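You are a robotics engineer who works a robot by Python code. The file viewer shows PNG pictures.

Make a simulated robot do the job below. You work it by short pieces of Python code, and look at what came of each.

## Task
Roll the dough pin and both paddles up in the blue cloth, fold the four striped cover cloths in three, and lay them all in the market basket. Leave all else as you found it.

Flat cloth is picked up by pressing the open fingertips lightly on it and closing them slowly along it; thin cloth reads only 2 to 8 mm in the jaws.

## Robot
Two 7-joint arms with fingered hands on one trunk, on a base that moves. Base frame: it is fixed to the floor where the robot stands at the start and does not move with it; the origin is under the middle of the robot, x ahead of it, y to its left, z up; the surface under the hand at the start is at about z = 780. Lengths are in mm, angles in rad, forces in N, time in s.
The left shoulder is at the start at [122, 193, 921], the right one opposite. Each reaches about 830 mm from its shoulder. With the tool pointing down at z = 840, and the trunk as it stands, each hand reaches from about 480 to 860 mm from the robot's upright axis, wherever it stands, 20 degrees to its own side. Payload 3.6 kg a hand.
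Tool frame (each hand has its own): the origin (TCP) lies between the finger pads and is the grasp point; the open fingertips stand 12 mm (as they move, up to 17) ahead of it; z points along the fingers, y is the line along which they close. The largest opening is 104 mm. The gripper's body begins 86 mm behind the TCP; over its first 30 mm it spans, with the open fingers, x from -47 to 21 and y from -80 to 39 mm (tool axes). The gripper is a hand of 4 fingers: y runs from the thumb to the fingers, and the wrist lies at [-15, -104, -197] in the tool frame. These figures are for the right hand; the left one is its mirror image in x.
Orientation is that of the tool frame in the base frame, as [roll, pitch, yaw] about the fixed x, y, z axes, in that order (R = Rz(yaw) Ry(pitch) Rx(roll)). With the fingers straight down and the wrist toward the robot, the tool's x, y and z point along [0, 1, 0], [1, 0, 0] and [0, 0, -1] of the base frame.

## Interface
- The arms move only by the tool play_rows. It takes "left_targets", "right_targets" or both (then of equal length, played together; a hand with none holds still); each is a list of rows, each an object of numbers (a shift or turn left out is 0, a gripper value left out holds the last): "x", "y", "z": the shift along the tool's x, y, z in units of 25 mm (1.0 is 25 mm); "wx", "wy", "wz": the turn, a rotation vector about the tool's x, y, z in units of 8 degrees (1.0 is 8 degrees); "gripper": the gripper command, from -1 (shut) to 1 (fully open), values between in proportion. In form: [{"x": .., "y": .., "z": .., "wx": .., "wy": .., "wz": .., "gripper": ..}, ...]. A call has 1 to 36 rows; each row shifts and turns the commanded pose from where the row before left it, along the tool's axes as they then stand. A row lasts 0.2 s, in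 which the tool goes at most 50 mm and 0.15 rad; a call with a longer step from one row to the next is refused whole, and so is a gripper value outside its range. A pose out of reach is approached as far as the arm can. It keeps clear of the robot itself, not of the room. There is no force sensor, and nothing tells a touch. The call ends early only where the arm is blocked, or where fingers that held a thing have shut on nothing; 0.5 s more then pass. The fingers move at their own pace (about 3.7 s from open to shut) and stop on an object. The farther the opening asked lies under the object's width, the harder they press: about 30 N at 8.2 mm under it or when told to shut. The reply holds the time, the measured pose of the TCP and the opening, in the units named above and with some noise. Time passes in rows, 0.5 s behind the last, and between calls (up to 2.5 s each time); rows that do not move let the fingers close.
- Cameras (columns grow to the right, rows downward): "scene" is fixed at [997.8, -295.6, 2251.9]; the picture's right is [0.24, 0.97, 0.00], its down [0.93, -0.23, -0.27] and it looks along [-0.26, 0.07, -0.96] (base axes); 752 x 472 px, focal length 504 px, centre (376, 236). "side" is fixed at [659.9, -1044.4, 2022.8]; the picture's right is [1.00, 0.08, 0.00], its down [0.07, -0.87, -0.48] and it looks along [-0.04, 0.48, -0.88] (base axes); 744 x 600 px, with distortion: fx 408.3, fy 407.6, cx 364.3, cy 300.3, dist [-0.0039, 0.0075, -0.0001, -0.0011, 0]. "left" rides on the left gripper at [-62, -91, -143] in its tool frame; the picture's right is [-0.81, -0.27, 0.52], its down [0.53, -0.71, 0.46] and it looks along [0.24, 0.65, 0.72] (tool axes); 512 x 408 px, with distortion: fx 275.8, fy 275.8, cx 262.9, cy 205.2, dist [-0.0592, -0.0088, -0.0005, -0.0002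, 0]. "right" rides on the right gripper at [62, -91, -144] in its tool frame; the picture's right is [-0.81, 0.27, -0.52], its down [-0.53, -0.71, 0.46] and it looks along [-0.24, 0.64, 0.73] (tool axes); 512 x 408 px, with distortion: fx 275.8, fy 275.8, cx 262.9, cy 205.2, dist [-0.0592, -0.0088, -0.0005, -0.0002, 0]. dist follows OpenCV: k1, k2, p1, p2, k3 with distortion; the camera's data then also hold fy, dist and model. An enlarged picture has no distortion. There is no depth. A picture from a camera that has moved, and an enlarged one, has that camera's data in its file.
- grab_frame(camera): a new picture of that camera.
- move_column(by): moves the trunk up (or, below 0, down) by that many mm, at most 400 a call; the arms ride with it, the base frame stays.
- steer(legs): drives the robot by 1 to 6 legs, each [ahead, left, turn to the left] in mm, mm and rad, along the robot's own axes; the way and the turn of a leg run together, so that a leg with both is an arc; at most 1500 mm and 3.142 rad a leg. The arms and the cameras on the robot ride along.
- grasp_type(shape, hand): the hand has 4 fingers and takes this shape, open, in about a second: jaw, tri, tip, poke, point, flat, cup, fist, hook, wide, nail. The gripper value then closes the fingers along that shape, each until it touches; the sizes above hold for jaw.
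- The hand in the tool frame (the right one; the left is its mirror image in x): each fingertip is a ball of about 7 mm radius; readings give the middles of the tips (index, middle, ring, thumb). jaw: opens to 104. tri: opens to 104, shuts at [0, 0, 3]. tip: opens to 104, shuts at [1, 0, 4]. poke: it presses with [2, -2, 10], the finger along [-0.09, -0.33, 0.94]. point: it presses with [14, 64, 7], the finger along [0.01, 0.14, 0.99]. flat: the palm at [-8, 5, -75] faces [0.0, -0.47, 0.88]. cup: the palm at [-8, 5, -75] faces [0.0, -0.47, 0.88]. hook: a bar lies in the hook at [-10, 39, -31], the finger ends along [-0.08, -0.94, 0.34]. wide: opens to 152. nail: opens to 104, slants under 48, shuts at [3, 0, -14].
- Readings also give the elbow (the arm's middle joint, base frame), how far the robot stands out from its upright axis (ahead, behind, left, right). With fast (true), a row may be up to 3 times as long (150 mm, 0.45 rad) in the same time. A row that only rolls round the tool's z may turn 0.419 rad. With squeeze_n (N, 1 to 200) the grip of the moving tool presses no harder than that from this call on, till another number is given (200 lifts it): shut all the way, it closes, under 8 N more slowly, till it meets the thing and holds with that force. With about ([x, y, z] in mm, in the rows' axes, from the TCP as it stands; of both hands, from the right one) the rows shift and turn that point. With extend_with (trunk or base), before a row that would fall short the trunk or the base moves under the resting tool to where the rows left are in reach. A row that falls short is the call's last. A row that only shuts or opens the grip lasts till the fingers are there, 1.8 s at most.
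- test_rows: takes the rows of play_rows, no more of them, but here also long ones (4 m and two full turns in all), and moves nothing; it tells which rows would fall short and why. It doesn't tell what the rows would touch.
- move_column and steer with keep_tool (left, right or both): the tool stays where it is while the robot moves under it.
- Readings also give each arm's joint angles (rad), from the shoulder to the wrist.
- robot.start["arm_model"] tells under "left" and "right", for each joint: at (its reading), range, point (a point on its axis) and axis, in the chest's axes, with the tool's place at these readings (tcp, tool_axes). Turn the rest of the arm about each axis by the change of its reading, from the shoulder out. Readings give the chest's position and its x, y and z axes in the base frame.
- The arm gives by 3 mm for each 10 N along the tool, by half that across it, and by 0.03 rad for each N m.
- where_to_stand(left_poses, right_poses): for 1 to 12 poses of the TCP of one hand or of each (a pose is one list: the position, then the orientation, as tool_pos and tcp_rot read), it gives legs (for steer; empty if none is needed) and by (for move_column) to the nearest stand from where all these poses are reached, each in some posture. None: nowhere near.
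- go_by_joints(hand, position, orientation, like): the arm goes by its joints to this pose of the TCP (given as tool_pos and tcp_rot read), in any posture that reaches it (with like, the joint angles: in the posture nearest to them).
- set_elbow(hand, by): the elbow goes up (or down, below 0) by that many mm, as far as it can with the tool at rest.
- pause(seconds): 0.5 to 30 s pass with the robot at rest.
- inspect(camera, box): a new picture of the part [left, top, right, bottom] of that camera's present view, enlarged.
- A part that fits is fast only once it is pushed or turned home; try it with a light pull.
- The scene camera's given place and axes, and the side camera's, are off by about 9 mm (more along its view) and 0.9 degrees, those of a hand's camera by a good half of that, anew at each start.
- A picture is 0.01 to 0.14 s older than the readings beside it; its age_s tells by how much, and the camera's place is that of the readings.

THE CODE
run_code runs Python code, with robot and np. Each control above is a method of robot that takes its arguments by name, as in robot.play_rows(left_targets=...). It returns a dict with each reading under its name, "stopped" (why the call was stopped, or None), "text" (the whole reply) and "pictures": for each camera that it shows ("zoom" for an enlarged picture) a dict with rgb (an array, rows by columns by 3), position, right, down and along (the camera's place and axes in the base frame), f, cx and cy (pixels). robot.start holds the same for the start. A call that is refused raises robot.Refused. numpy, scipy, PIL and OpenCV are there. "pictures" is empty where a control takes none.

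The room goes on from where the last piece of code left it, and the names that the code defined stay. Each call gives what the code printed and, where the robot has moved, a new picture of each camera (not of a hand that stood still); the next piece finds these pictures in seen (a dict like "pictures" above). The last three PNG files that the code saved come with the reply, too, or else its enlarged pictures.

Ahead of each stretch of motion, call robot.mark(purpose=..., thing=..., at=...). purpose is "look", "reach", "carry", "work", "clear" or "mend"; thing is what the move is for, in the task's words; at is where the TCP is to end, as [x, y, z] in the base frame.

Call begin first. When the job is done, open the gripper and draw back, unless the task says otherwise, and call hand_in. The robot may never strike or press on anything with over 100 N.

Request:
begin()

```text
The code runs in /workdir/runs/start0.
clock: 0.0
left_tool_pos: [367.6, 454.4, 992.6]
left_tcp_rot: [-3.14, 0.0, 1.571]
left_opening: 103.8
left_shape: jaw
left_fingertips: [[-5.3, 58.7, 3.1], [10.7, 58.5, 4.2], [28.0, 60.4, -0.1], [0.5, -58.8, 2.2]]
left_joint angles: [0.44, 1.531, 1.389, 1.836, 1.672, -2.011, 0.25]
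left_elbow: [132.0, 506.0, 935.0]
right_tool_pos: [548.3, -8.5, 980.3]
right_tcp_rot: [3.142, 0.0, 1.571]
right_opening: 103.8
right_shape: jaw
right_fingertips: [[5.0, 57.8, 3.0], [-11.3, 58.9, 3.6], [-28.2, 59.3, 0.6], [-0.6, -59.3, 2.9]]
right_joint angles: [2.759, 0.379, -1.285, 1.677, 1.412, -1.799, 1.255]
right_elbow: [389.0, -282.0, 1060.0]
trunk travel left (down, up): [-154.0, 382.0]
robot x, y, heading: [-1.2, 0.5, 0.005]
stands out: [620.0, 300.0, 570.0, 350.0]
chest position: [107.5, -0.0, 934.2]
chest axes: [[0.7419, 0.0, -0.6705], [0.0, 1.0, 0.0], [0.6705, 0.0, 0.7419]]
at 0 s; pictures: scene, right, left, side
```

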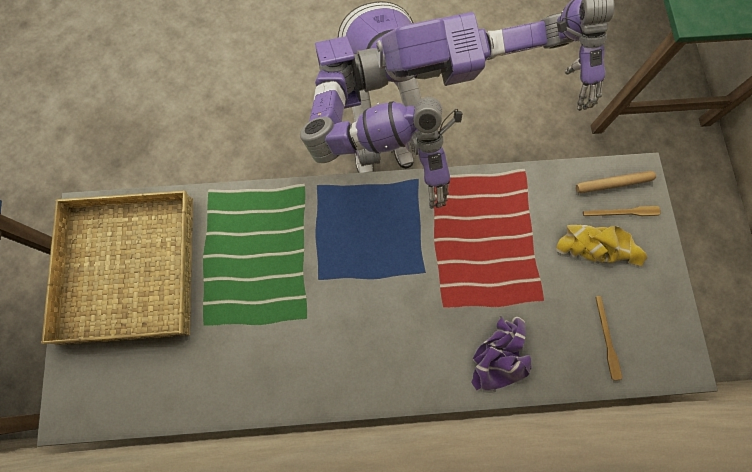

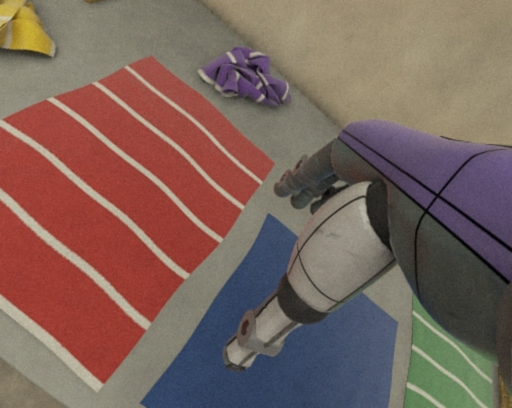

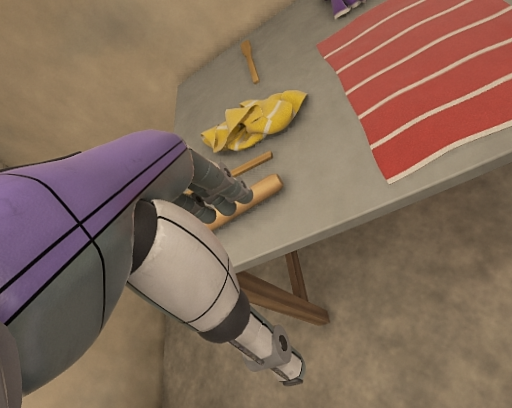

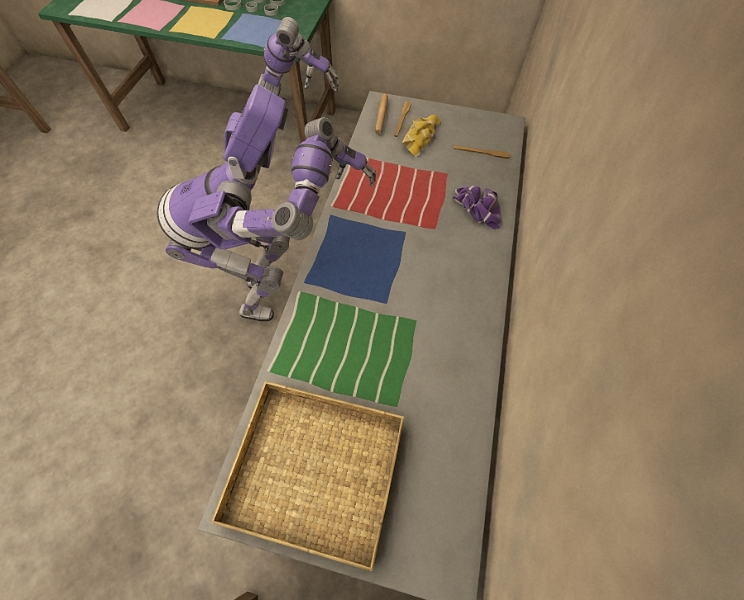

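```python
import json
print(robot.start.keys())
print(robot.start['text'])
for k,v in robot.start['pictures'].items():
    print(k, {a:(b if a!='rgb' else b.shape) for a,b in v.items()})
print(robot.start['arm_model'])
r1=robot.inspect(camera='scene',box=[520,140,730,400])
r2=robot.inspect(camera='scene',box=[300,150,570,410])
r3=robot.inspect(camera='scene',box=[30,160,330,370])
print(r1['text'])
print({a:(b if a!='rgb' else b.shape) for a,b in r1['pictures']['zoom'].items()})
```

```text
dict_keys(['stopped', 'text', 'clock', 'left_tool_pos', 'left_tcp_rot', 'left_opening', 'left_shape', 'left_fingertips', 'left_joint angles', 'left_elbow', 'right_tool_pos', 'right_tcp_rot', 'right_opening', 'right_shape', 'right_fingertips', 'right_joint angles', 'right_elbow', 'trunk travel left (down, up)', 'robot x, y, heading', 'stands out', 'chest position', 'chest axes', 'pictures', 'arm_model'])
clock: 0.0
left_tool_pos: [367.6, 454.4, 992.6]
left_tcp_rot: [-3.14, 0.0, 1.571]
left_opening: 103.8
left_shape: jaw
left_fingertips: [[-5.3, 58.7, 3.1], [10.7, 58.5, 4.2], [28.0, 60.4, -0.1], [0.5, -58.8, 2.2]]
left_joint angles: [0.44, 1.531, 1.389, 1.836, 1.672, -2.011, 0.25]
left_elbow: [132.0, 506.0, 935.0]
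right_tool_pos: [548.3, -8.5, 980.3]
right_tcp_rot: [3.142, 0.0, 1.571]
right_opening: 103.8
right_shape: jaw
right_fingertips: [[5.0, 57.8, 3.0], [-11.3, 58.9, 3.6], [-28.2, 59.3, 0.6], [-0.6, -59.3, 2.9]]
right_joint angles: [2.759, 0.379, -1.285, 1.677, 1.412, -1.799, 1.255]
right_elbow: [389.0, -282.0, 1060.0]
trunk travel left (down, up): [-154.0, 382.0]
robot x, y, heading: [-1.2, 0.5, 0.005]
stands out: [620.0, 300.0, 570.0, 350.0]
chest position: [107.5, -0.0, 934.2]
chest axes: [[0.7419, 0.0, -0.6705], [0.0, 1.0, 0.0], [0.6705, 0.0, 0.7419]]
scene {'position': array([ 997.8, -295.6, 2251.9]), 'right': array([0.2407, 0.9706, 0.    ]), 'down': array([ 0.9338, -0.2315, -0.2729]), 'along': array([-0.2649,  0.0657, -0.962 ]), 'f': 503.7, 'cx': 376.0, 'cy': 236.0, 'age_s': 0.033, 'rgb': (472, 752, 3)}
right {'position': array([ 457.6,   53.7, 1123.8]), 'right': array([ 0.2743, -0.8114,  0.5161]), 'down': array([-0.7141, -0.5313, -0.4558]), 'along': array([ 0.644 , -0.2435, -0.7252]), 'f': 275.8, 'cx': 262.9, 'cy': 205.2, 'fy': 275.8, 'dist': array([-0.0592, -0.0088, -0.0005, -0.0002,  0.    ]), 'model': 'radial', 'age_s': 0.03, 'rgb': (408, 512, 3)}
left {'position': array([ 277. ,  392.7, 1135.7]), 'right': array([-0.2759, -0.81  , -0.5174]), 'down': array([-0.7133,  0.5334, -0.4547]), 'along': array([ 0.6442,  0.2436, -0.725 ]), 'f': 275.8, 'cx': 262.9, 'cy': 205.2, 'fy': 275.8, 'dist': array([-0.0592, -0.0088, -0.0005, -0.0002,  0.    ]), 'model': 'radial', 'age_s': 0.03, 'rgb': (408, 512, 3)}
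side {'position': array([  659.9, -1044.4,  2022.8]), 'right': array([0.9971, 0.076 , 0.    ]), 'down': array([ 0.0667, -0.8745, -0.4805]), 'along': array([-0.0365,  0.4791, -0.877 ]), 'f': 408.3, 'cx': 364.3, 'cy': 300.3, 'fy': 407.6, 'dist': array([-0.0039,  0.0075, -0.0001, -0.0011,  0.    ]), 'model': 'radial', 'age_s': 0.023, 'rgb': (600, 744, 3)}
{'left': {'at': [0.44, 1.53013, 1.38963, 1.83626, 1.67185, -2.0101, 0.24993], 'range': [[-1.15192, 2.96706], [-0.40143, 2.56563], [-2.56563, 2.56563], [0.03491, 2.51327], [-2.86234, 2.86234], [-2.00713, 2.00713], [-3.00197, 3.00197]], 'point': [[20.0, 124.6, 0.0], [20.0, 192.6, 0.0], [21.6, 286.1, -3.4], [17.9, 505.5, 16.7], [-6.7, 513.3, 109.9], [-55.9, 469.5, 294.3], [-1.9, 469.5, 283.8]], 'axis': [[0.0, -1.0, 0.0], [0.9047, 0.0, 0.426], [-0.0173, -0.9992, 0.0367], [0.9666, -0.0073, 0.2561], [0.2512, 0.2237, -0.9417], [-0.0474, -0.9689, -0.2428], [-0.9818, 0.0005, 0.1899]], 'slides': [False, False, False, False, False, False, False], 'tcp': [153.8, 454.4, 217.8], 'tool_axes': [[0.0005, 1.0, -0.0001], [0.7425, -0.0003, 0.6698], [0.6698, -0.0004, -0.7425]]}, 'right': {'at': [2.75937, 0.37909, -1.28491, 1.67639, 1.41232, -1.79943, 1.25472], 'range': [[-1.15192, 2.96706], [-0.40143, 2.56563], [-2.56563, 2.56563], [0.03491, 2.51327], [-2.86234, 2.86234], [-2.00713, 2.00713], [-3.00197, 3.00197]], 'point': [[20.0, -124.6, 0.0], [20.0, -192.6, 0.0], [52.4, -227.2, 80.7], [124.3, -282.1, 281.6], [118.8, -204.8, 339.4], [86.4, -23.6, 406.2], [140.4, -23.6, 395.8]], 'axis': [[0.0, -1.0, 0.0], [0.9278, 0.0, -0.373], [0.3465, -0.37, 0.862], [-0.9291, -0.2621, 0.261], [-0.1651, 0.9253, 0.3413], [0.1801, -0.3119, 0.9329], [0.9819, 0.0002, -0.1895]], 'slides': [False, False, False, False, False, False, False], 'tcp': [296.1, -8.5, 329.8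], 'tool_axes': [[0.0001, 1.0, 0.0011], [0.7422, -0.0008, 0.6701], [0.6701, 0.0008, -0.7422]]}}
1.82 times; it has an f, cx and cy of its own
{'position': array([ 997.8, -295.6, 2251.9]), 'right': array([0.2407, 0.9706, 0.    ]), 'down': array([ 0.9338, -0.2315, -0.2729]), 'along': array([-0.2649,  0.0657, -0.962 ]), 'f': 914.5, 'cx': 69.4, 'cy': 174.3, 'age_s': 0.033, 'rgb': (472, 752, 3)}
at 0 s; pictures: 002_zoom.png, 003_zoom.png, 004_zoom.png
```

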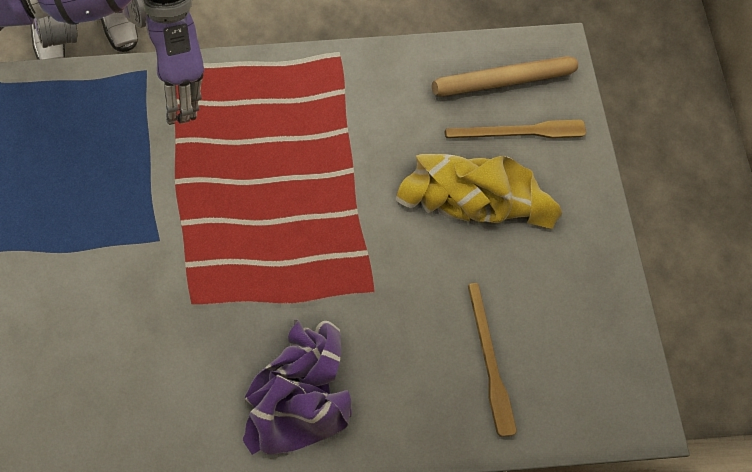

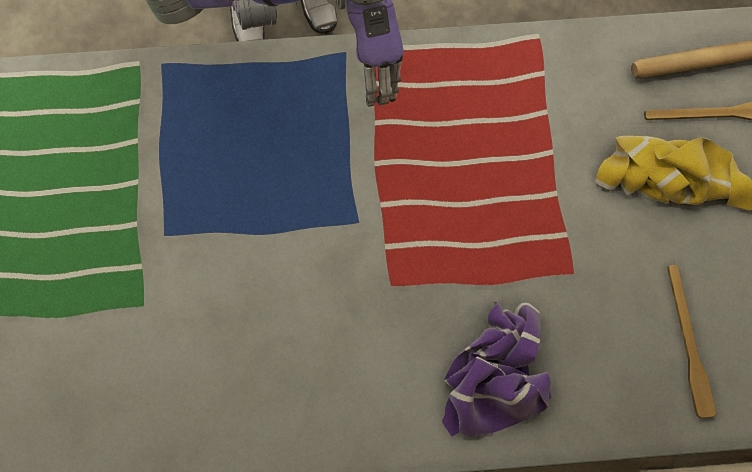

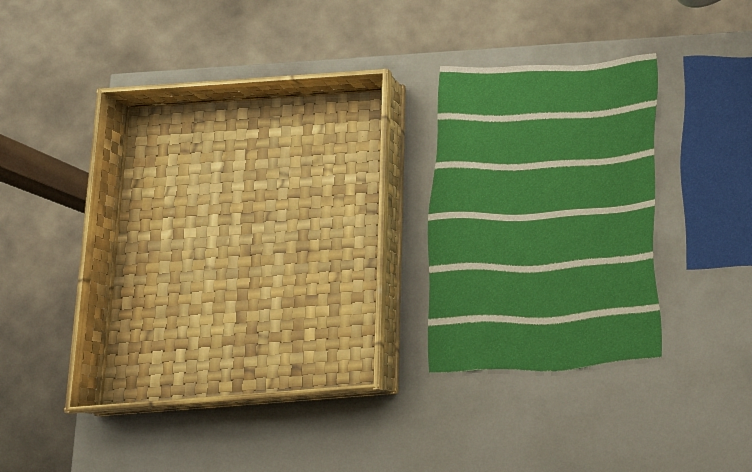

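```python
import cv2, os
from PIL import Image, ImageDraw
from scipy.spatial.transform import Rotation as Rot
np.set_printoptions(precision=1,suppress=True,linewidth=160)
def ray(P,u,v):
    fx=P['f']; fy=P.get('fy',fx)
    x=(u-P['cx'])/fx; y=(v-P['cy'])/fy
    if 'dist' in P and P['dist'] is not None:
        K=np.array([[fx,0,P['cx']],[0,fy,P['cy']],[0,0,1.]])
        q=cv2.undistortPoints(np.array([[[u,v]]],float),K,np.array(P['dist'],float))
        x,y=q[0,0]
    d=np.array(P['along'])+x*np.array(P['right'])+y*np.array(P['down'])
    return np.array(P['position'],float),d/np.linalg.norm(d)
def bp(P,u,v,z=780):
    o,d=ray(P,u,v); return o+d*(z-o[2])/d[2]
def proj(P,X):
    X=np.atleast_2d(np.array(X,float))-np.array(P['position'])
    Rm=np.array([P['right'],P['down'],P['along']])
    c=X@Rm.T
    x=c[:,0]/c[:,2]; y=c[:,1]/c[:,2]
    if 'dist' in P and P['dist'] is not None:
        k1,k2,p1,p2,k3=P['dist']; r2=x*x+y*y
        g=1+k1*r2+k2*r2*r2+k3*r2**3
        x,y=x*g+2*p1*x*y+p2*(r2+2*x*x), y*g+p1*(r2+2*y*y)+2*p2*x*y
    return np.stack([P['cx']+P['f']*x,P['cy']+P.get('fy',P['f'])*y],1)
def tri(obs):
    A=np.zeros((3,3));b=np.zeros(3)
    for P,u,v in obs:
        o,d=ray(P,u,v); M=np.eye(3)-np.outer(d,d); A+=M;b+=M@o
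    X=np.linalg.solve(A,b)
    res=[np.linalg.norm(np.cross(X-ray(P,u,v)[0],ray(P,u,v)[1])) for P,u,v in obs]
    return X,res
S0=robot.start['pictures']
sc=S0['scene']; sd=S0['side']
pts={'table_far_left':((716,392),(525,118)),'table_near_left':((659,153),(369,92)),'table_near_right':((62,193),(198,529)),
'blueNL':((418,179),(331,216)),'blueFL':((426,273),(406,226)),'blueFR':((319,279),(388,303)),'blueNR':((317,186),(304,282)),
'greenNL':((304,184),(299,292)),'greenFL':((307,319),(417,320)),'greenFR':((204,325),(400,405)),'greenNR':((208,190),(269,372)),
'redNL':((526,170),(355,158)),'redFL':((544,300),(447,173)),'redFR':((443,306),(436,228))}
for k,(a,b) in pts.items():
    print(k,bp(sc,*a),bp(sd,*b),tri([(sc,*a),(sd,*b)]))
```

```text
table_far_left [1260.5  617.4  780. ] [1273.8  646.8  780. ] (array([1253.7,  592.4,  820.1]), [np.float64(0.3719769900631665), np.float64(0.3719769900634865)])
table_near_left [542.7 746.4 780. ] [544.1 780.5 780. ] (array([550.9, 721.4, 818.1]), [np.float64(3.5873978601118077), np.float64(3.5873978601116563)])
table_near_right [  222.2 -1110.3   780. ] [  221.5 -1090.1   780. ] (array([  237.7, -1089.8,   816.3]), [np.float64(3.372828185365581), np.float64(3.3728281853656803)])
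blueNL [443.7 -22.4 780. ] [449.6   0.4 780. ] (array([455.9, -28.5, 814. ]), [np.float64(0.5752382098701485), np.float64(0.5752382098701283)])
blueFL [739.4 -78.2 780. ] [743.7 -26.8 780. ] (array([745.1, -85.9, 848.1]), [np.float64(6.549095612699096), np.float64(6.549095612699068)])
blueFR [ 680.5 -391.1  780. ] [ 690.7 -369.9  780. ] (array([ 689.1, -389. ,  816. ]), [np.float64(0.8573457015758085), np.float64(0.8573457015757315)])
blueNR [ 390.4 -335.   780. ] [ 388.7 -307.6  780. ] (array([ 401.5, -332.7,  818.5]), [np.float64(4.599616143709804), np.float64(4.599616143709712)])
greenNL [ 374.1 -373.1  780. ] [ 377.2 -349.7  780. ] (array([ 387.2, -370.7,  815.8]), [np.float64(1.9359979525365165), np.float64(1.9359979525364581)])
greenFL [ 787.3 -449.7  780. ] [ 791.7 -427.8  780. ] (array([ 790.1, -445.4,  813.5]), [np.float64(2.1379454709957337), np.float64(2.1379454709958563)])
greenFR [ 732.5 -742.4  780. ] [ 744.3 -720.2  780. ] (array([ 740.7, -730.4,  820.7]), [np.float64(0.943555882180201), np.float64(0.9435558821802932)])
greenNR [ 321.7 -667.7  780. ] [ 327.3 -646.9  780. ] (array([ 337.4, -658.5,  815.7]), [np.float64(0.6172971144307121), np.float64(0.6172971144308792)])
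redNL [496.3 316.3 780. ] [515.6 327.3 780. ] (array([512.6, 301.8, 807.6]), [np.float64(6.785038224780789), np.float64(6.785038224780871)])
redFL [900.4 236.1 780. ] [907.7 268.5 780. ] (array([901.1, 221.3, 823.5]), [np.float64(2.3266746667464138), np.float64(2.326674666746381)])
redFR [846.  -56.2 780. ] [859.1 -27.7 780. ] (array([851.3, -63.7, 824.5]), [np.float64(0.7718284650107564), np.float64(0.7718284650110137)])
at 0 s; pictures: none, as the robot has not moved
```

```python
import time
def zoom(cam,box):
    return robot.inspect(camera=cam,box=[int(b) for b in box])['pictures']['zoom']
def save(name,*imgs,axis=1):
    imgs=[i['rgb'] if isinstance(i,dict) else i for i in imgs]
    if axis==1:
        H=max(i.shape[0] for i in imgs); imgs=[np.pad(i,((0,H-i.shape[0]),(0,0),(0,0))) for i in imgs]
    else:
        W=max(i.shape[1] for i in imgs); imgs=[np.pad(i,((0,0),(0,W-i.shape[1]),(0,0))) for i in imgs]
    Image.fromarray(np.concatenate(imgs,axis).astype(np.uint8)).save(name)
zy1=zoom('scene',[540,205,666,284]); zy2=zoom('side',[360,85,484,185])
zp1=zoom('scene',[435,310,570,398]); zp2=zoom('side',[416,156,540,256])
zt1=zoom('scene',[560,160,686,239]); zt2=zoom('left',[170,20,330,240])
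save('a.png',zy1,zy2); save('b.png',zp1,zp2); save('c.png',zt1,zt2)
```

```text
at 0 s; pictures: a.png, b.png, c.png
```

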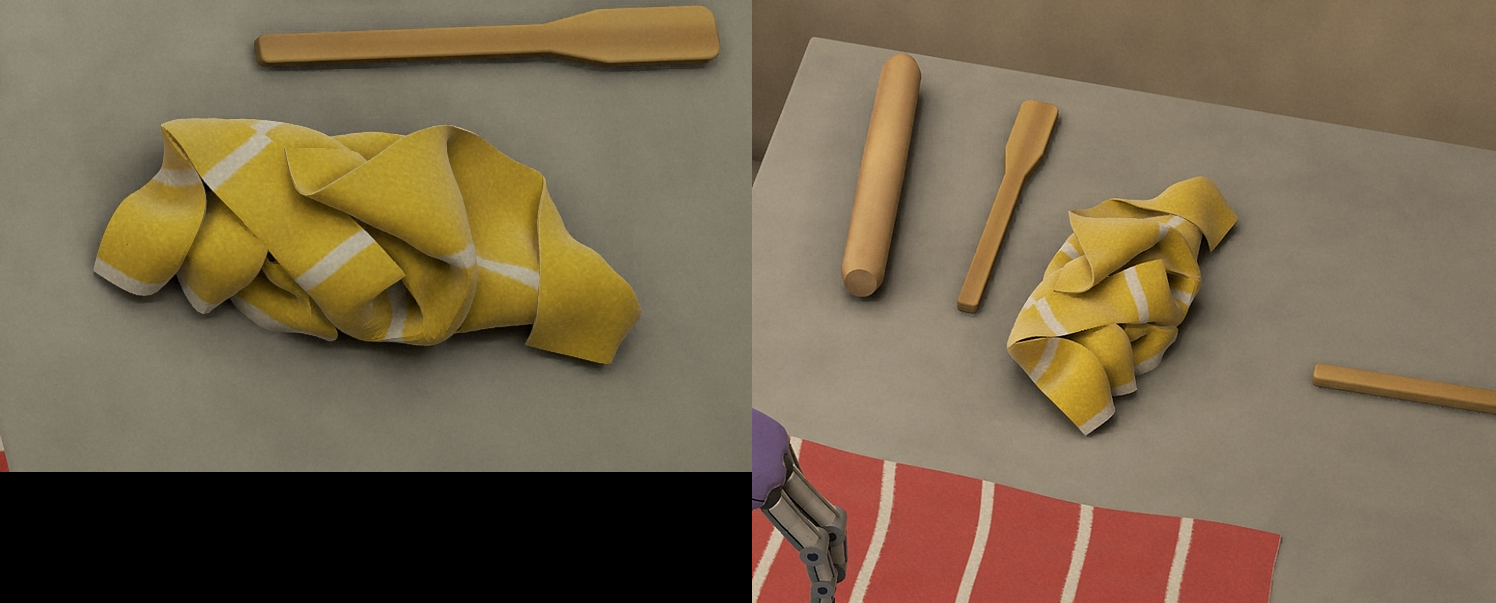

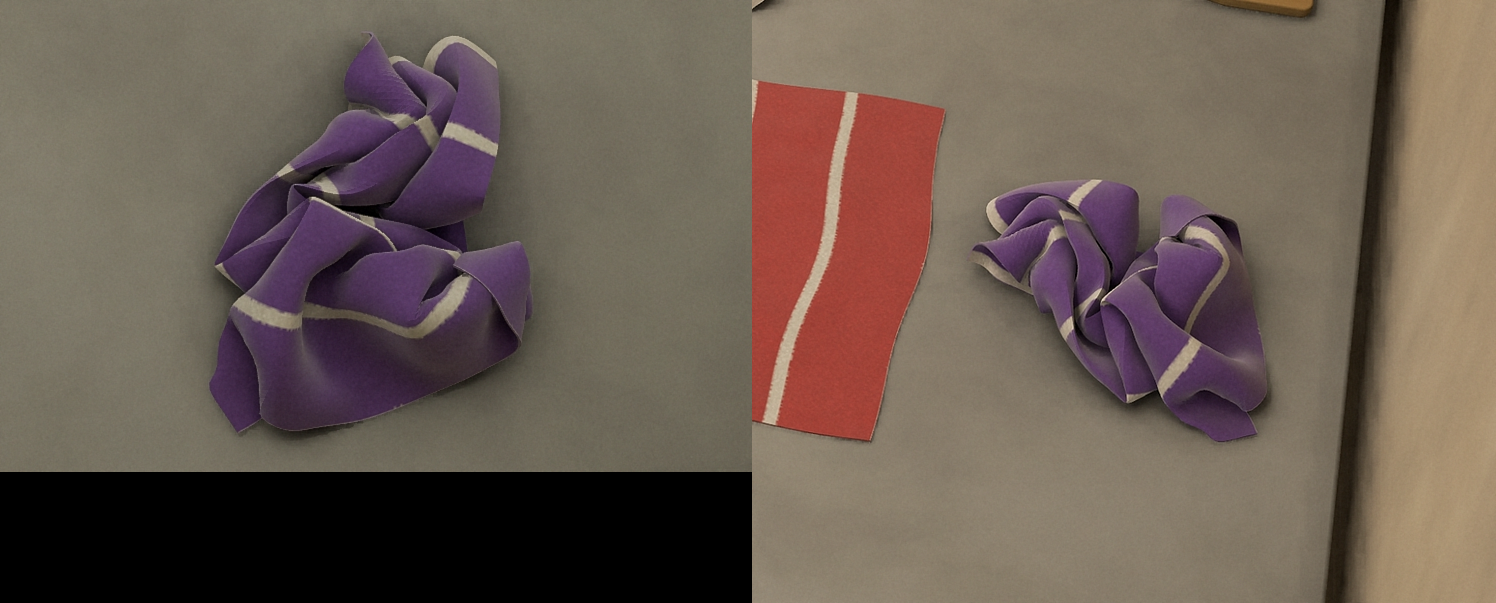

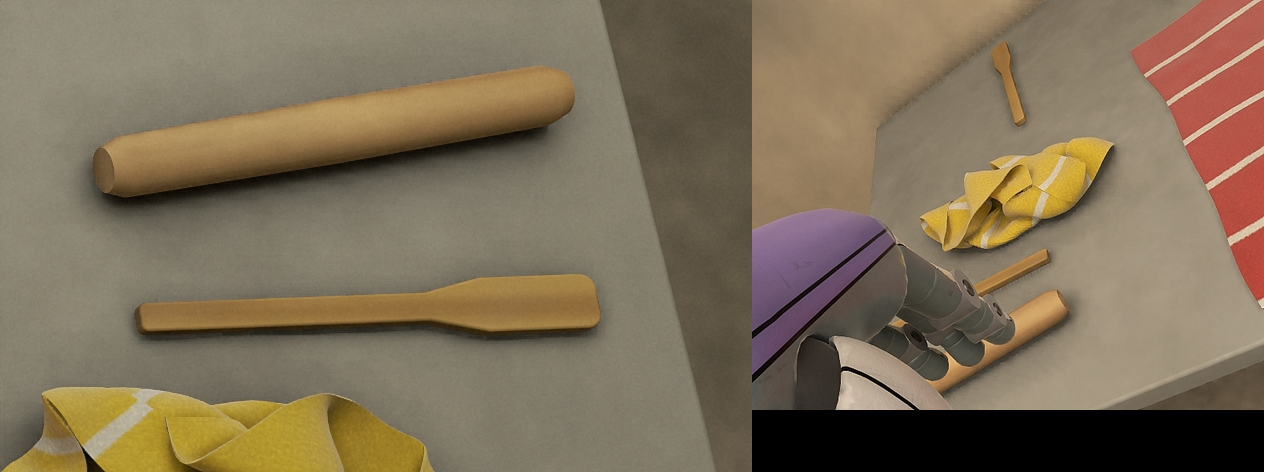

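```python
def ortho(P,c,ex,ey,w,h,res=1.0,z=780):
    # image: columns along ex, rows along ey, centred at c
    us=(np.arange(w)-w/2)*res; vs=(np.arange(h)-h/2)*res
    U,V=np.meshgrid(us,vs)
    X=np.zeros((h*w,3)); X[:,:2]=np.array(c[:2])+U.reshape(-1,1)*np.array(ex[:2])+V.reshape(-1,1)*np.array(ey[:2]); X[:,2]=z
    p=proj(P,X).astype(np.float32)
    return cv2.remap(P['rgb'],p[:,0].reshape(h,w),p[:,1].reshape(h,w),cv2.INTER_LINEAR)
SZ={'scene':(752,472),'side':(744,600),'left':(512,408),'right':(512,408)}
def zoom_at(cam,P,X,k=6):
    u,v=proj(P,X)[0]; W,H=SZ[cam]; w,h=W/k,H/k
    u=np.clip(u,w/2,W-w/2); v=np.clip(v,h/2,H-h/2)
    return zoom(cam,[u-w/2,v-h/2,u+w/2,v+h/2])
feat={k:bp(sc,*a) for k,(a,b) in pts.items()}
feat['redNR']=bp(sc,437,175)
feat['redS3L']=bp(sc,532,233); feat['redS3R']=bp(sc,434,240); feat['redS5L']=bp(sc,540,281); feat['redS5R']=bp(sc,440,285)
feat['grS3L']=bp(sc,303,250); feat['grS3R']=bp(sc,203,257)
vis={'left':['redNL','redFL','redS3L','redS5L','table_far_left'],'right':['redFL','redFR','redS3R','redS5R','redS5L','blueFL','blueFR','greenFL','redNR']}
obs={}
rows=[]
for k,X in feat.items():
    tiles=[]
    for cam in ['scene','side','left','right']:
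        if cam in vis and k not in vis[cam]:
            tiles.append(np.zeros((120,120,3),np.uint8)); continue
        Xc=X+(np.array([5,24,0]) if cam=='side' else 0)
        Z=zoom_at(cam,S0[cam],Xc,k=5 if cam in('scene','side') else 3)
        o=ortho(Z,X,[0,1],[1,0],120,120,1.0)
        obs[k,cam]=Z
        tiles.append(o)
    t=np.concatenate(tiles,0).copy(); cv2.putText(t,k[-10:],(2,12),0,0.4,(255,255,255),1)
    rows.append(t)
n=len(rows)
save('a.png',*rows[:11]); save('b.png',*rows[11:])
print(list(feat))
```

```text
['table_far_left', 'table_near_left', 'table_near_right', 'blueNL', 'blueFL', 'blueFR', 'blueNR', 'greenNL', 'greenFL', 'greenFR', 'greenNR', 'redNL', 'redFL', 'redFR', 'redNR', 'redS3L', 'redS3R', 'redS5L', 'redS5R', 'grS3L', 'grS3R']
at 0 s; pictures: a.png, b.png
```

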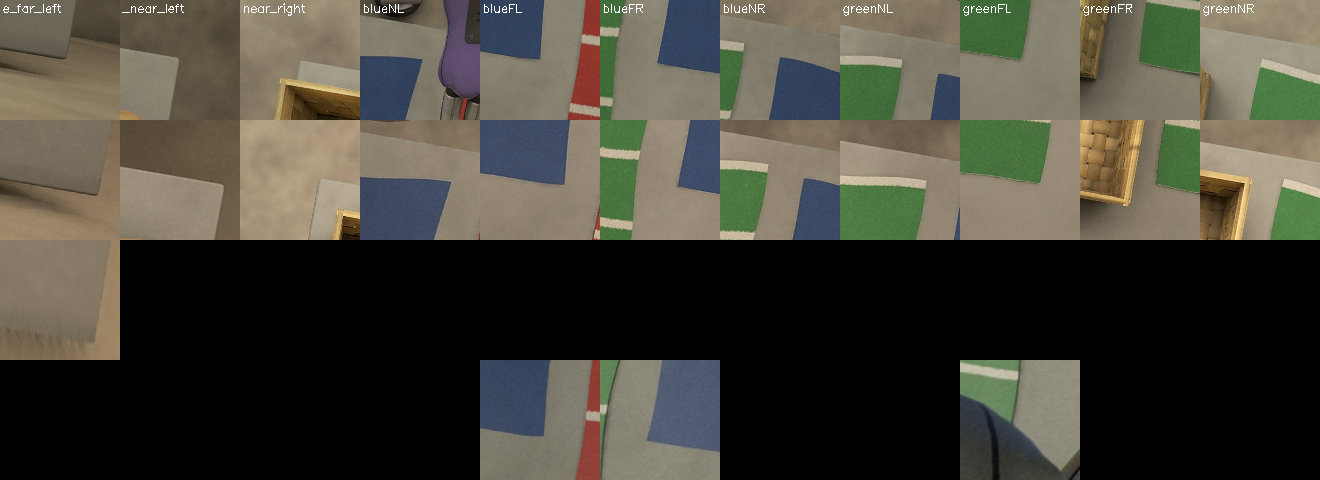

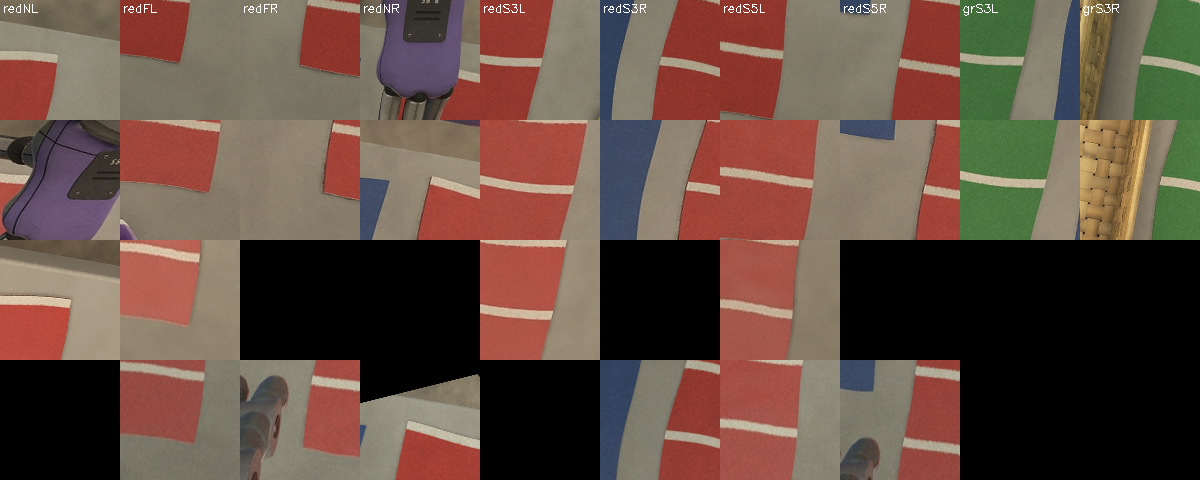

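```python
from scipy.optimize import least_squares
picks={'table_far_left':[(68,58),(98,194),(95,343),None],'table_near_left':[(179,58),(224,185),None,None],'table_near_right':[(300,61),(319,180),None,None],
'blueNL':[(422,59),(451,182),None,None],'blueFL':[(540,59),(564,184),None,(544,436)],'blueFR':[(658,63),(678,186),None,(647,440)],'blueNR':[(780,57),(804,178),None,None],
'greenNL':[(902,60),(926,181),None,None],'greenFL':[(1021,60),(1040,183),None,None],'greenFR':[(1139,62),(1157,184),None,None],'greenNR':[(1262,59),(1283,179),None,None],
'redNL':[(58,55),None,(71,299),None],'redFL':[(180,63),(209,192),(188,325),(195,443)],'redFR':[(300,66),(324,193),None,(303,447)],'redNR':[None,(432,176),None,(408,421)],
'redS3L':[(542,62),(572,190),(552,315),None],'redS3R':[(660,61),(686,186),None,(666,435)],'redS5L':[(783,54),(813,184),(792,314),(797,433)],'redS5R':[(899,64),(923,190),None,(903,442)],
'grS3L':[(1023,61),(1045,184),None,None],'grS3R':[(1141,61),(1160,181),None,None]}
CAMS=['scene','side','left','right']
def camR(P): return np.array([P['right'],P['down'],P['along']],float).T
OBS=[] # (key, cam, camera pos, camera R, direction in cam frame)
for k,l in picks.items():
    for cam,p in zip(CAMS,l):
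        if p is None: continue
        X=feat[k]+np.array([p[1]%120-60,p[0]%120-60,0])
        P=S0[cam]; Rc=camR(P); d=Rc.T@(X-P['position']); d/=np.linalg.norm(d)
        OBS.append((k,cam,np.array(P['position'],float),Rc,d))
FIX=[] # (X known, cam, pos, R, d, sigma)
CAL={c:np.zeros(6) for c in CAMS}
def corr(P,cam):
    c=CAL[cam]; Rc=camR(P); Q=dict(P)
    Q['position']=np.array(P['position'],float)+Rc@c[:3]
    Rn=Rc@Rot.from_rotvec(c[3:]).as_matrix()
    Q['right'],Q['down'],Q['along']=Rn.T
    return Q
def solve_cal(hprior=(780,4)):
    keys=sorted({o[0] for o in OBS})
    def f(x):
        cal={c:x[6*i:6*i+6] for i,c in enumerate(CAMS)}; h=x[24]
        Xs={k:np.array([x[25+2*i],x[26+2*i],h+(0 if k.startswith('table') else 1.5)]) for i,k in enumerate(keys)}
        r=[]
        def res(X,cam,pos,Rc,d,s):
            c=cal[cam]; o=pos+Rc@c[:3]; dd=Rc@Rot.from_rotvec(c[3:]).apply(d)
            return list(np.cross(X-o,dd)/s)
        for k,cam,pos,Rc,d in OBS: r+=res(Xs[k],cam,pos,Rc,d,2.5 if k.startswith('table') else 0.9)
        for X,cam,pos,Rc,d,s in FIX: r+=res(X,cam,pos,Rc,d,s)
        for c in CAMS:
            s=1 if c in('scene','side') else 0.55
            r+=list(cal[c][:3]/(np.array([5,5,9])*s))+list(cal[c][3:]/(0.009*s))
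        r.append((h-hprior[0])/hprior[1])
        return np.array(r)
    x0=np.r_[np.zeros(24),780,np.concatenate([feat[k][:2] for k in keys])]
    s=least_squares(f,x0,x_scale=np.r_[np.tile([5,5,5,.01,.01,.01],4),np.ones(len(x0)-24)])
    for i,c in enumerate(CAMS): CAL[c]=s.x[6*i:6*i+6]; print(c,CAL[c][:3],np.degrees(CAL[c][3:]).round(2).tolist())
    print('h',s.x[24],'cost',s.cost,'max',np.abs(s.fun).max())
    return {k:np.array([s.x[25+2*i],s.x[26+2*i],s.x[24]]) for i,k in enumerate(keys)}
F=solve_cal()
for k in F: print(k,F[k])
def Rof(rpy): return Rot.from_euler('xyz',rpy).as_matrix()
def tips(r,h):
    return np.array(r[h+'_tool_pos'])+np.array(r[h+'_fingertips'])@Rof(r[h+'_tcp_rot']).T
def marks(Z,Xs,rad=None,col=(0,255,255)):
    im=Z['rgb'].copy()
    for X in np.atleast_2d(Xs):
        p=proj(Z,X)[0]; rr=3 if rad is None else rad*Z['f']/((X-Z['position'])@Z['along'])
        cv2.circle(im,(int(round(p[0]*4)),int(round(p[1]*4))),int(rr*4),col,1,cv2.LINE_AA,2)
    return im
TZ={}
for h in ['right','left']:
    ims=[]
    for cam in ['scene','side']:
        T=tips(robot.start,h)
        Z=zoom_at(cam,corr(S0[cam],cam),T.mean(0),6); TZ[h,cam]=Z
        ims.append(marks(corr(Z,cam),T,7))
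        print(h,cam,proj(corr(Z,cam),T).tolist())
    save(h+'.png',*ims)
```

```text
scene [  0.4  -0.2 -10.9] [0.01, 0.38, -0.08]
side [-0.8  0.3 -2.3] [-0.31, 0.04, -0.43]
left [ 0.8 -2.4  5.5] [-0.21, 0.2, -0.11]
right [-3.4  2.1 -0.7] [-0.13, -0.35, 0.21]
h 784.2432888452801 cost 12.022341266403021 max 1.229635215487331
blueFL [742.2 -67.5 784.2]
blueFR [ 687.4 -384.2  784.2]
blueNL [445.9  -9.3 784.2]
blueNR [ 390.9 -325.4  784.2]
grS3L [ 587.3 -406.6  784.2]
grS3R [ 536.  -705.   784.2]
greenFL [ 791.3 -439.6  784.2]
greenFR [ 739.1 -734.1  784.2]
greenNL [ 377.7 -361.4  784.2]
greenNR [ 325.  -656.5  784.2]
redFL [907.7 248.9 784.2]
redFR [856.4 -45.9 784.2]
redNL [493.4 327.7 784.2]
redNR [441.7  32.1 784.2]
redS3L [703.5 282.3 784.2]
redS3R [651.9 -16.4 784.2]
redS5L [843.  258.8 784.2]
redS5R [792.1 -38.3 784.2]
table_far_left [1266.1  642.3  784.2]
table_near_left [542.4 764.  784.2]
table_near_right [  228.3 -1101.    784.2]
right scene [[424.3788559102579, 290.20995151082366], [390.2224369284398, 301.02844684741115], [355.2162217170057, 308.1312241315951], [342.84159503203927, 60.443421703446745]]
right side [[428.31146752992214, 288.03824589521537], [428.141476401373, 309.7570105910837], [426.8115704848021, 327.8678174922296], [226.12128680221892, 282.08966405092815]]
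left scene [[372.62556644385177, 298.86510450890717], [403.22387718581604, 292.55491485541097], [442.5716671026282, 283.6270174812779], [300.6015065496888, 85.01173312161814]]
left side [[417.8344110632959, 320.79125583835753], [420.3828565720183, 307.1448688796547], [425.8082074177165, 285.0564278416964], [243.7216554757723, 303.9098676348217]]
at 0 s; pictures: right.png, left.png
```

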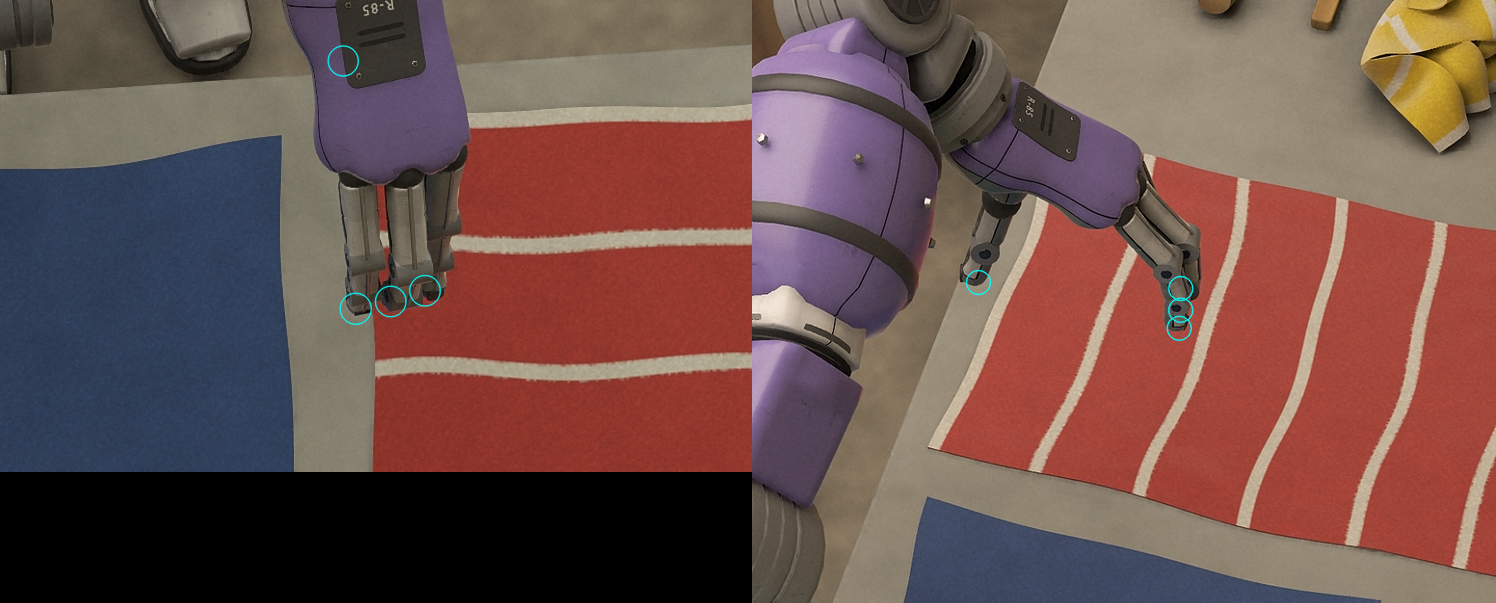

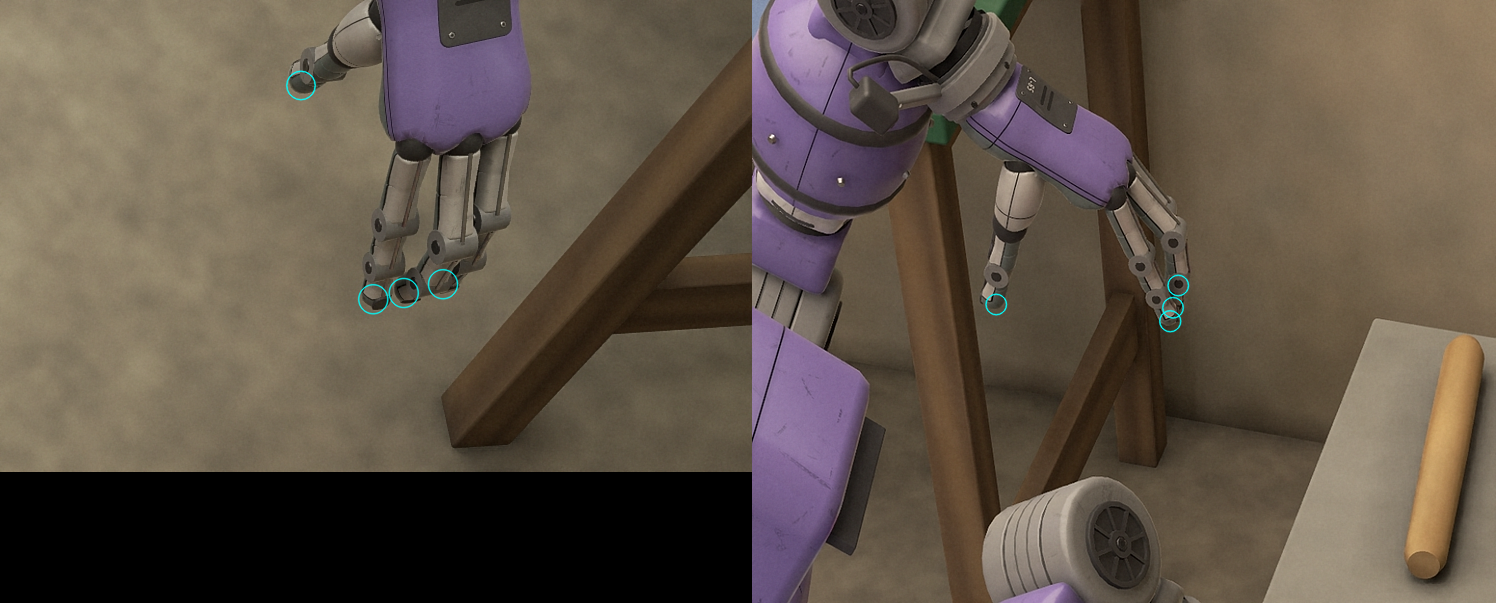

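```python
def addfix(X,cam,Z,u,v,s=1.5):
    o,d=ray(Z,u,v); Rc=camR(Z); FIX.append((np.array(X,float),cam,o,Rc,Rc.T@d,s))
TR=tips(robot.start,'right'); TL=tips(robot.start,'left')
for i,p in [(0,(427,288)),(1,(392,300)),(2,(357,305))]: addfix(TR[i],'scene',TZ['right','scene'],*p,2)
for i,p in [(3,(223,276)),(2,(427,324))]: addfix(TR[i],'side',TZ['right','side'],*p,2)
for i,p in [(0,(374,297)),(1,(405,291)),(3,(302,82))]: addfix(TL[i],'scene',TZ['left','scene'],*p,2)
for i,p in [(3,(240,300)),(0,(417,317))]: addfix(TL[i],'side',TZ['left','side'],*p,2)
F=solve_cal((780,3))
e=F['table_near_left']-F['table_near_right']; TH=-np.arctan2(e[0],e[1]); print('TH',TH)
EA=np.array([np.cos(TH),np.sin(TH),0]); EB=np.array([-np.sin(TH),np.cos(TH),0]); EZ=np.array([0,0,1.])
A0=F['table_near_left']@EA; print('A0',A0)
RT=np.array([EA,EB,EZ]).T
ZT=781.
def W(a,b,z=0): return EA*(a+A0)+EB*b+EZ*(z+ZT)
def T(X): X=np.array(X,float); return (X-W(0,0,0))@RT
for k in F: print(k,T(F[k]))
def Zc(cam,a,b,k=4,z=0):
    P=corr(S0[cam],cam); return corr(zoom_at(cam,P,W(a,b,z),k),cam)
def top(P,a,b,w=600,h=600,res=1.0,z=0,grid=50):
    # top view as the scene camera sees it: columns = +b (left of robot), rows = +a (away from robot)
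    im=ortho(P,W(a,b),EB,EA,w,h,res,ZT+z).copy()
    if grid:
        for bb in np.arange(np.ceil((b-w/2*res)/grid)*grid,b+w/2*res,grid):
            x=int(round((bb-b)/res+w/2)); cv2.line(im,(x,0),(x,6),(255,255,255),1); cv2.putText(im,'%d'%bb,(x-12,17),0,0.33,(255,255,255),1,cv2.LINE_AA)
            for aa in np.arange(np.ceil((a-h/2*res)/grid)*grid,a+h/2*res,grid):
                y=int(round((aa-a)/res+h/2)); cv2.drawMarker(im,(x,y),(255,255,255),cv2.MARKER_CROSS,5,1)
        for aa in np.arange(np.ceil((a-h/2*res)/grid)*grid,a+h/2*res,grid):
            y=int(round((aa-a)/res+h/2)); cv2.putText(im,'%d'%aa,(1,y+4),0,0.33,(255,255,255),1,cv2.LINE_AA)
    return im
P=corr(S0['scene'],'scene')
save('a.png',top(P,370,-100,1400,620,1.45,grid=100))
save('b.png',top(Zc('scene',180,660,4,10),180,660,760,560,0.6,z=10), top(Zc('side',180,660,5,10),180,660,760,560,0.6,z=10))
```

```text
scene [ -0.9   0.1 -10.1] [-0.04, 0.4, -0.07]
side [-1.2  2.1 -1.3] [-0.31, 0.08, -0.42]
left [ 1.3 -2.4  6.3] [-0.25, 0.23, -0.08]
right [-3.4  2.6  1.1] [-0.15, -0.36, 0.21]
h 782.2350908849063 cost 13.634140881408337 max 1.2833343513073134
TH -0.16706480352269154
A0 408.86210548020586
blueFL [335.2  56.2   1.2]
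blueFR [ 333.7 -265.4    1.2]
blueNL [33.2 64.3  1.2]
blueNR [  31.4 -256.6    1.2]
grS3L [ 238.7 -304.     1.2]
grS3R [ 237.6 -606.9    1.2]
greenFL [ 445.4 -302.7    1.2]
greenFR [ 442.8 -602.     1.2]
greenNL [  24.5 -294.3    1.2]
greenNR [  21.5 -594.2    1.2]
redFL [445.9 396.    1.2]
redFR [444.3  96.5   1.2]
redNL [ 23.9 404.9   1.2]
redNR [ 22.1 104.5   1.2]
redS3L [238.9 394.9   1.2]
redS3R [237.6  91.6   1.2]
redS5L [380.4 395.    1.2]
redS5R [379.6  93.4   1.2]
table_far_left [734.2 844.    1.2]
table_near_left [  0.  843.5   1.2]
table_near_right [    0.  -1048.6     1.2]
at 0 s; pictures: a.png, b.png
```

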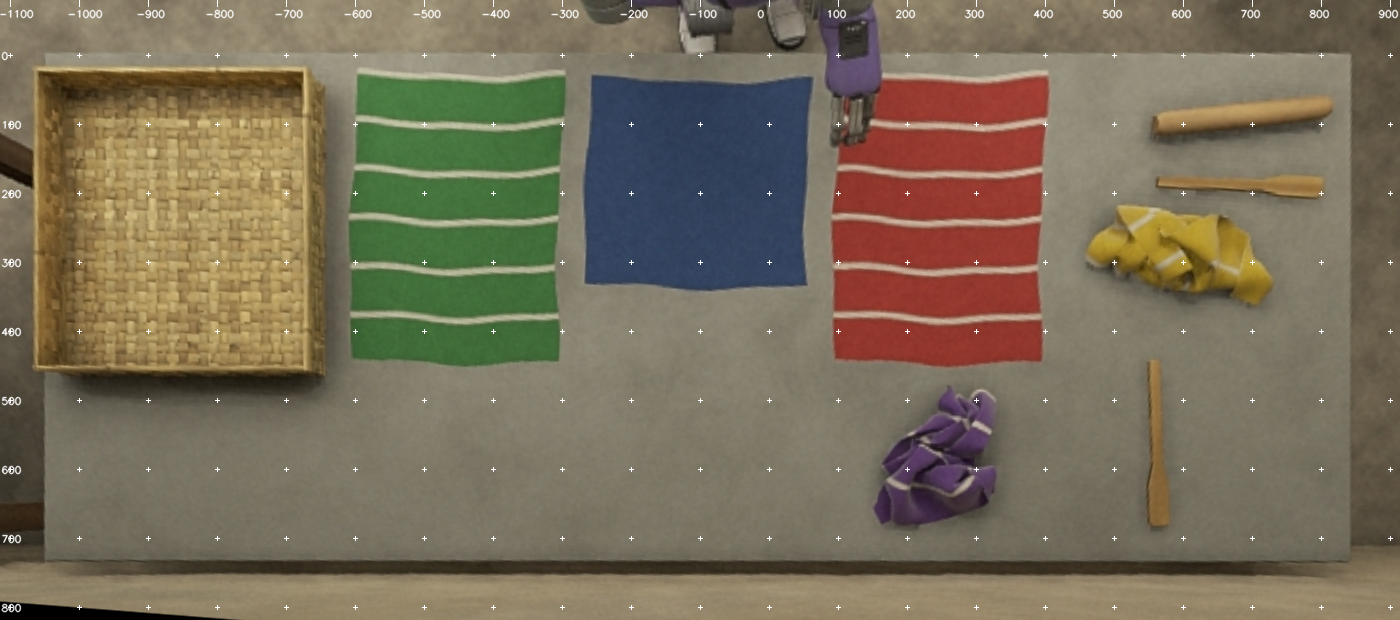

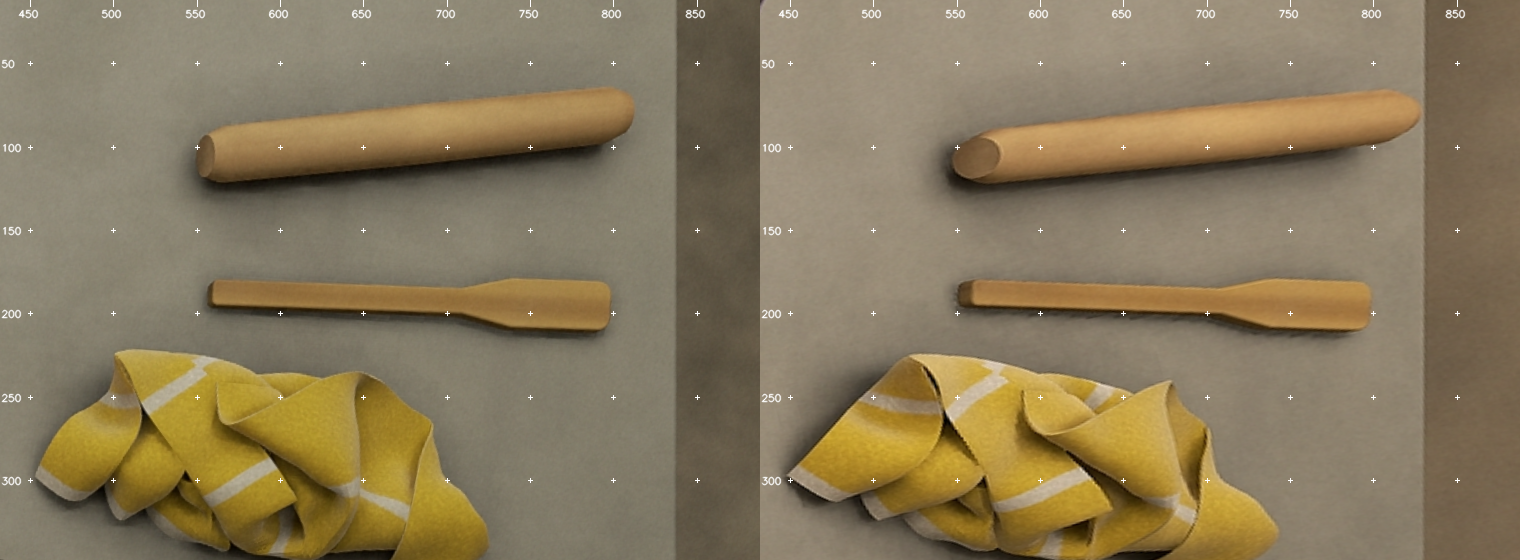

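```python
z1=zoom('side',[130,110,390,330]); z2=zoom('scene',[280,0,520,190])
save('a.png',z1,z2)
AM=robot.start['arm_model']
def fk(h,q,full=False):
    m=AM[h]; R=np.eye(3); t=np.zeros(3); pts=[]; axs=[]
    for i in range(7):
        p=np.array(m['point'][i]); ax=np.array(m['axis'][i]); ax=ax/np.linalg.norm(ax)
        pts.append(R@p+t); axs.append(R@ax)
        a=q[i]-m['at'][i]; K=np.array([[0,-ax[2],ax[1]],[ax[2],0,-ax[0]],[-ax[1],ax[0],0]])
        Ri=np.eye(3)+np.sin(a)*K+(1-np.cos(a))*K@K
        t=t+R@(p-Ri@p); R=R@Ri
    pos=R@np.array(m['tcp'])+t; Rt=R@np.array(m['tool_axes']).T
    return (pos,Rt,np.array(pts),np.array(axs)) if full else (pos,Rt)
CP0=np.array(robot.start['chest position']); CR0=np.array(robot.start['chest axes']).T
for h in ['left','right']:
    p,R,pts,axs=fk(h,robot.start[h+'_joint angles'],True)
    print(h,CR0@p+CP0,(CR0@R).round(2).tolist()); print(pts@CR0.T+CP0); print(((pts-p)@R)); print((axs@R).round(2).tolist())
def pose6(p,R): return [float(x) for x in p]+[float(x) for x in Rot.from_matrix(R).as_euler('xyz')]
RD=np.array([EB,EA,-EZ]).T   # fingers down, closing along a, wrist toward robot
def RO(yaw=0,pitch=0,roll=0):
    # yaw: about vertical (deg, + = to the left); pitch: + tilts the fingers to point away from the wrist side(forward); roll: about tool y
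    return Rot.from_rotvec(EZ*np.radians(yaw)).as_matrix()@RD@Rot.from_rotvec([-np.radians(pitch),0,0]).as_matrix()@Rot.from_rotvec([0,np.radians(roll),0]).as_matrix()
print((RT.T@RO(0,30)).round(2).tolist())
for L in [[pose6(W(92,677,16),RO(0))],[pose6(W(92,677,16),RO(0)),pose6(W(100,-100,20),RO(0))],[pose6(W(520,555,12),RO(90))],[pose6(W(520,555,12),RO(-90))]]:
    print(robot.where_to_stand(left_poses=L)['text'])
print(robot.where_to_stand(right_poses=[pose6(W(520,555,12),RO(90))])['text'])
```

```text
left [367.6 454.3 992.6] [[0.0, 1.0, -0.0], [1.0, -0.0, 0.0], [0.0, -0.0, -1.0]]
[[ 122.3  124.6  920.8]
 [ 122.3  192.6  920.8]
 [ 121.3  286.1  917.3]
 [ 132.1  505.5  934.8]
 [ 176.4  513.2 1020.5]
 [ 263.6  469.3 1190.2]
 [ 296.6  469.3 1146.1]]
[[-329.9 -244.9   72.4]
 [-261.9 -245.    72.4]
 [-168.3 -246.1   75.9]
 [  51.  -235.4   58.4]
 [  58.8 -191.3  -27.3]
 [  15.  -104.5 -197.3]
 [  15.   -71.4 -153.3]]
[[-1.0, 0.0, -0.0], [0.0, 0.96, 0.29], [-1.0, 0.01, -0.04], [-0.01, 0.89, 0.46], [0.22, -0.44, 0.87], [-0.97, -0.2, 0.15], [-0.0, -0.6, -0.8]]
right [548.3  -8.3 980.1] [[0.0, 1.0, -0.0], [1.0, -0.0, 0.0], [0.0, -0.0, -1.0]]
[[ 122.3 -124.6  920.8]
 [ 122.3 -192.6  920.8]
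 [ 200.5 -227.2  958.9]
 [ 388.6 -282.1 1059.7]
 [ 423.2 -204.7 1106.2]
 [ 443.9  -23.5 1177.4]
 [ 477.   -23.5 1133.5]]
[[-116.5 -425.9   59.4]
 [-184.5 -425.8   59.3]
 [-219.  -347.7   21.2]
 [-273.7 -159.6  -79.7]
 [-196.3 -125.  -126.2]
 [ -15.  -104.4 -197.2]
 [ -15.   -71.3 -153.3]]
[[-1.0, 0.0, -0.0], [-0.0, 0.44, 0.9], [-0.37, 0.84, -0.41], [-0.26, -0.51, -0.82], [0.93, 0.11, -0.36], [-0.31, 0.76, -0.57], [0.0, 0.6, 0.8]]
[[-0.0, 0.87, 0.5], [1.0, 0.0, 0.0], [0.0, 0.5, -0.87]]
legs: [[75.0, 75.0, 0.0]]
by: 0.0
legs: [[75.0, 75.0, 0.0]]
by: 100.0
legs: [[375.0, 0.0, 0.0], [0.0, 0.0, -0.262]]
by: 100.0
legs: [[450.0, 300.0, 0.0], [0.0, 0.0, -0.262]]
by: 200.0
legs: [[375.0, 375.0, 0.0], [0.0, 0.0, 0.262]]
by: 100.0
at 0 s; pictures: scene, side, a.png
```

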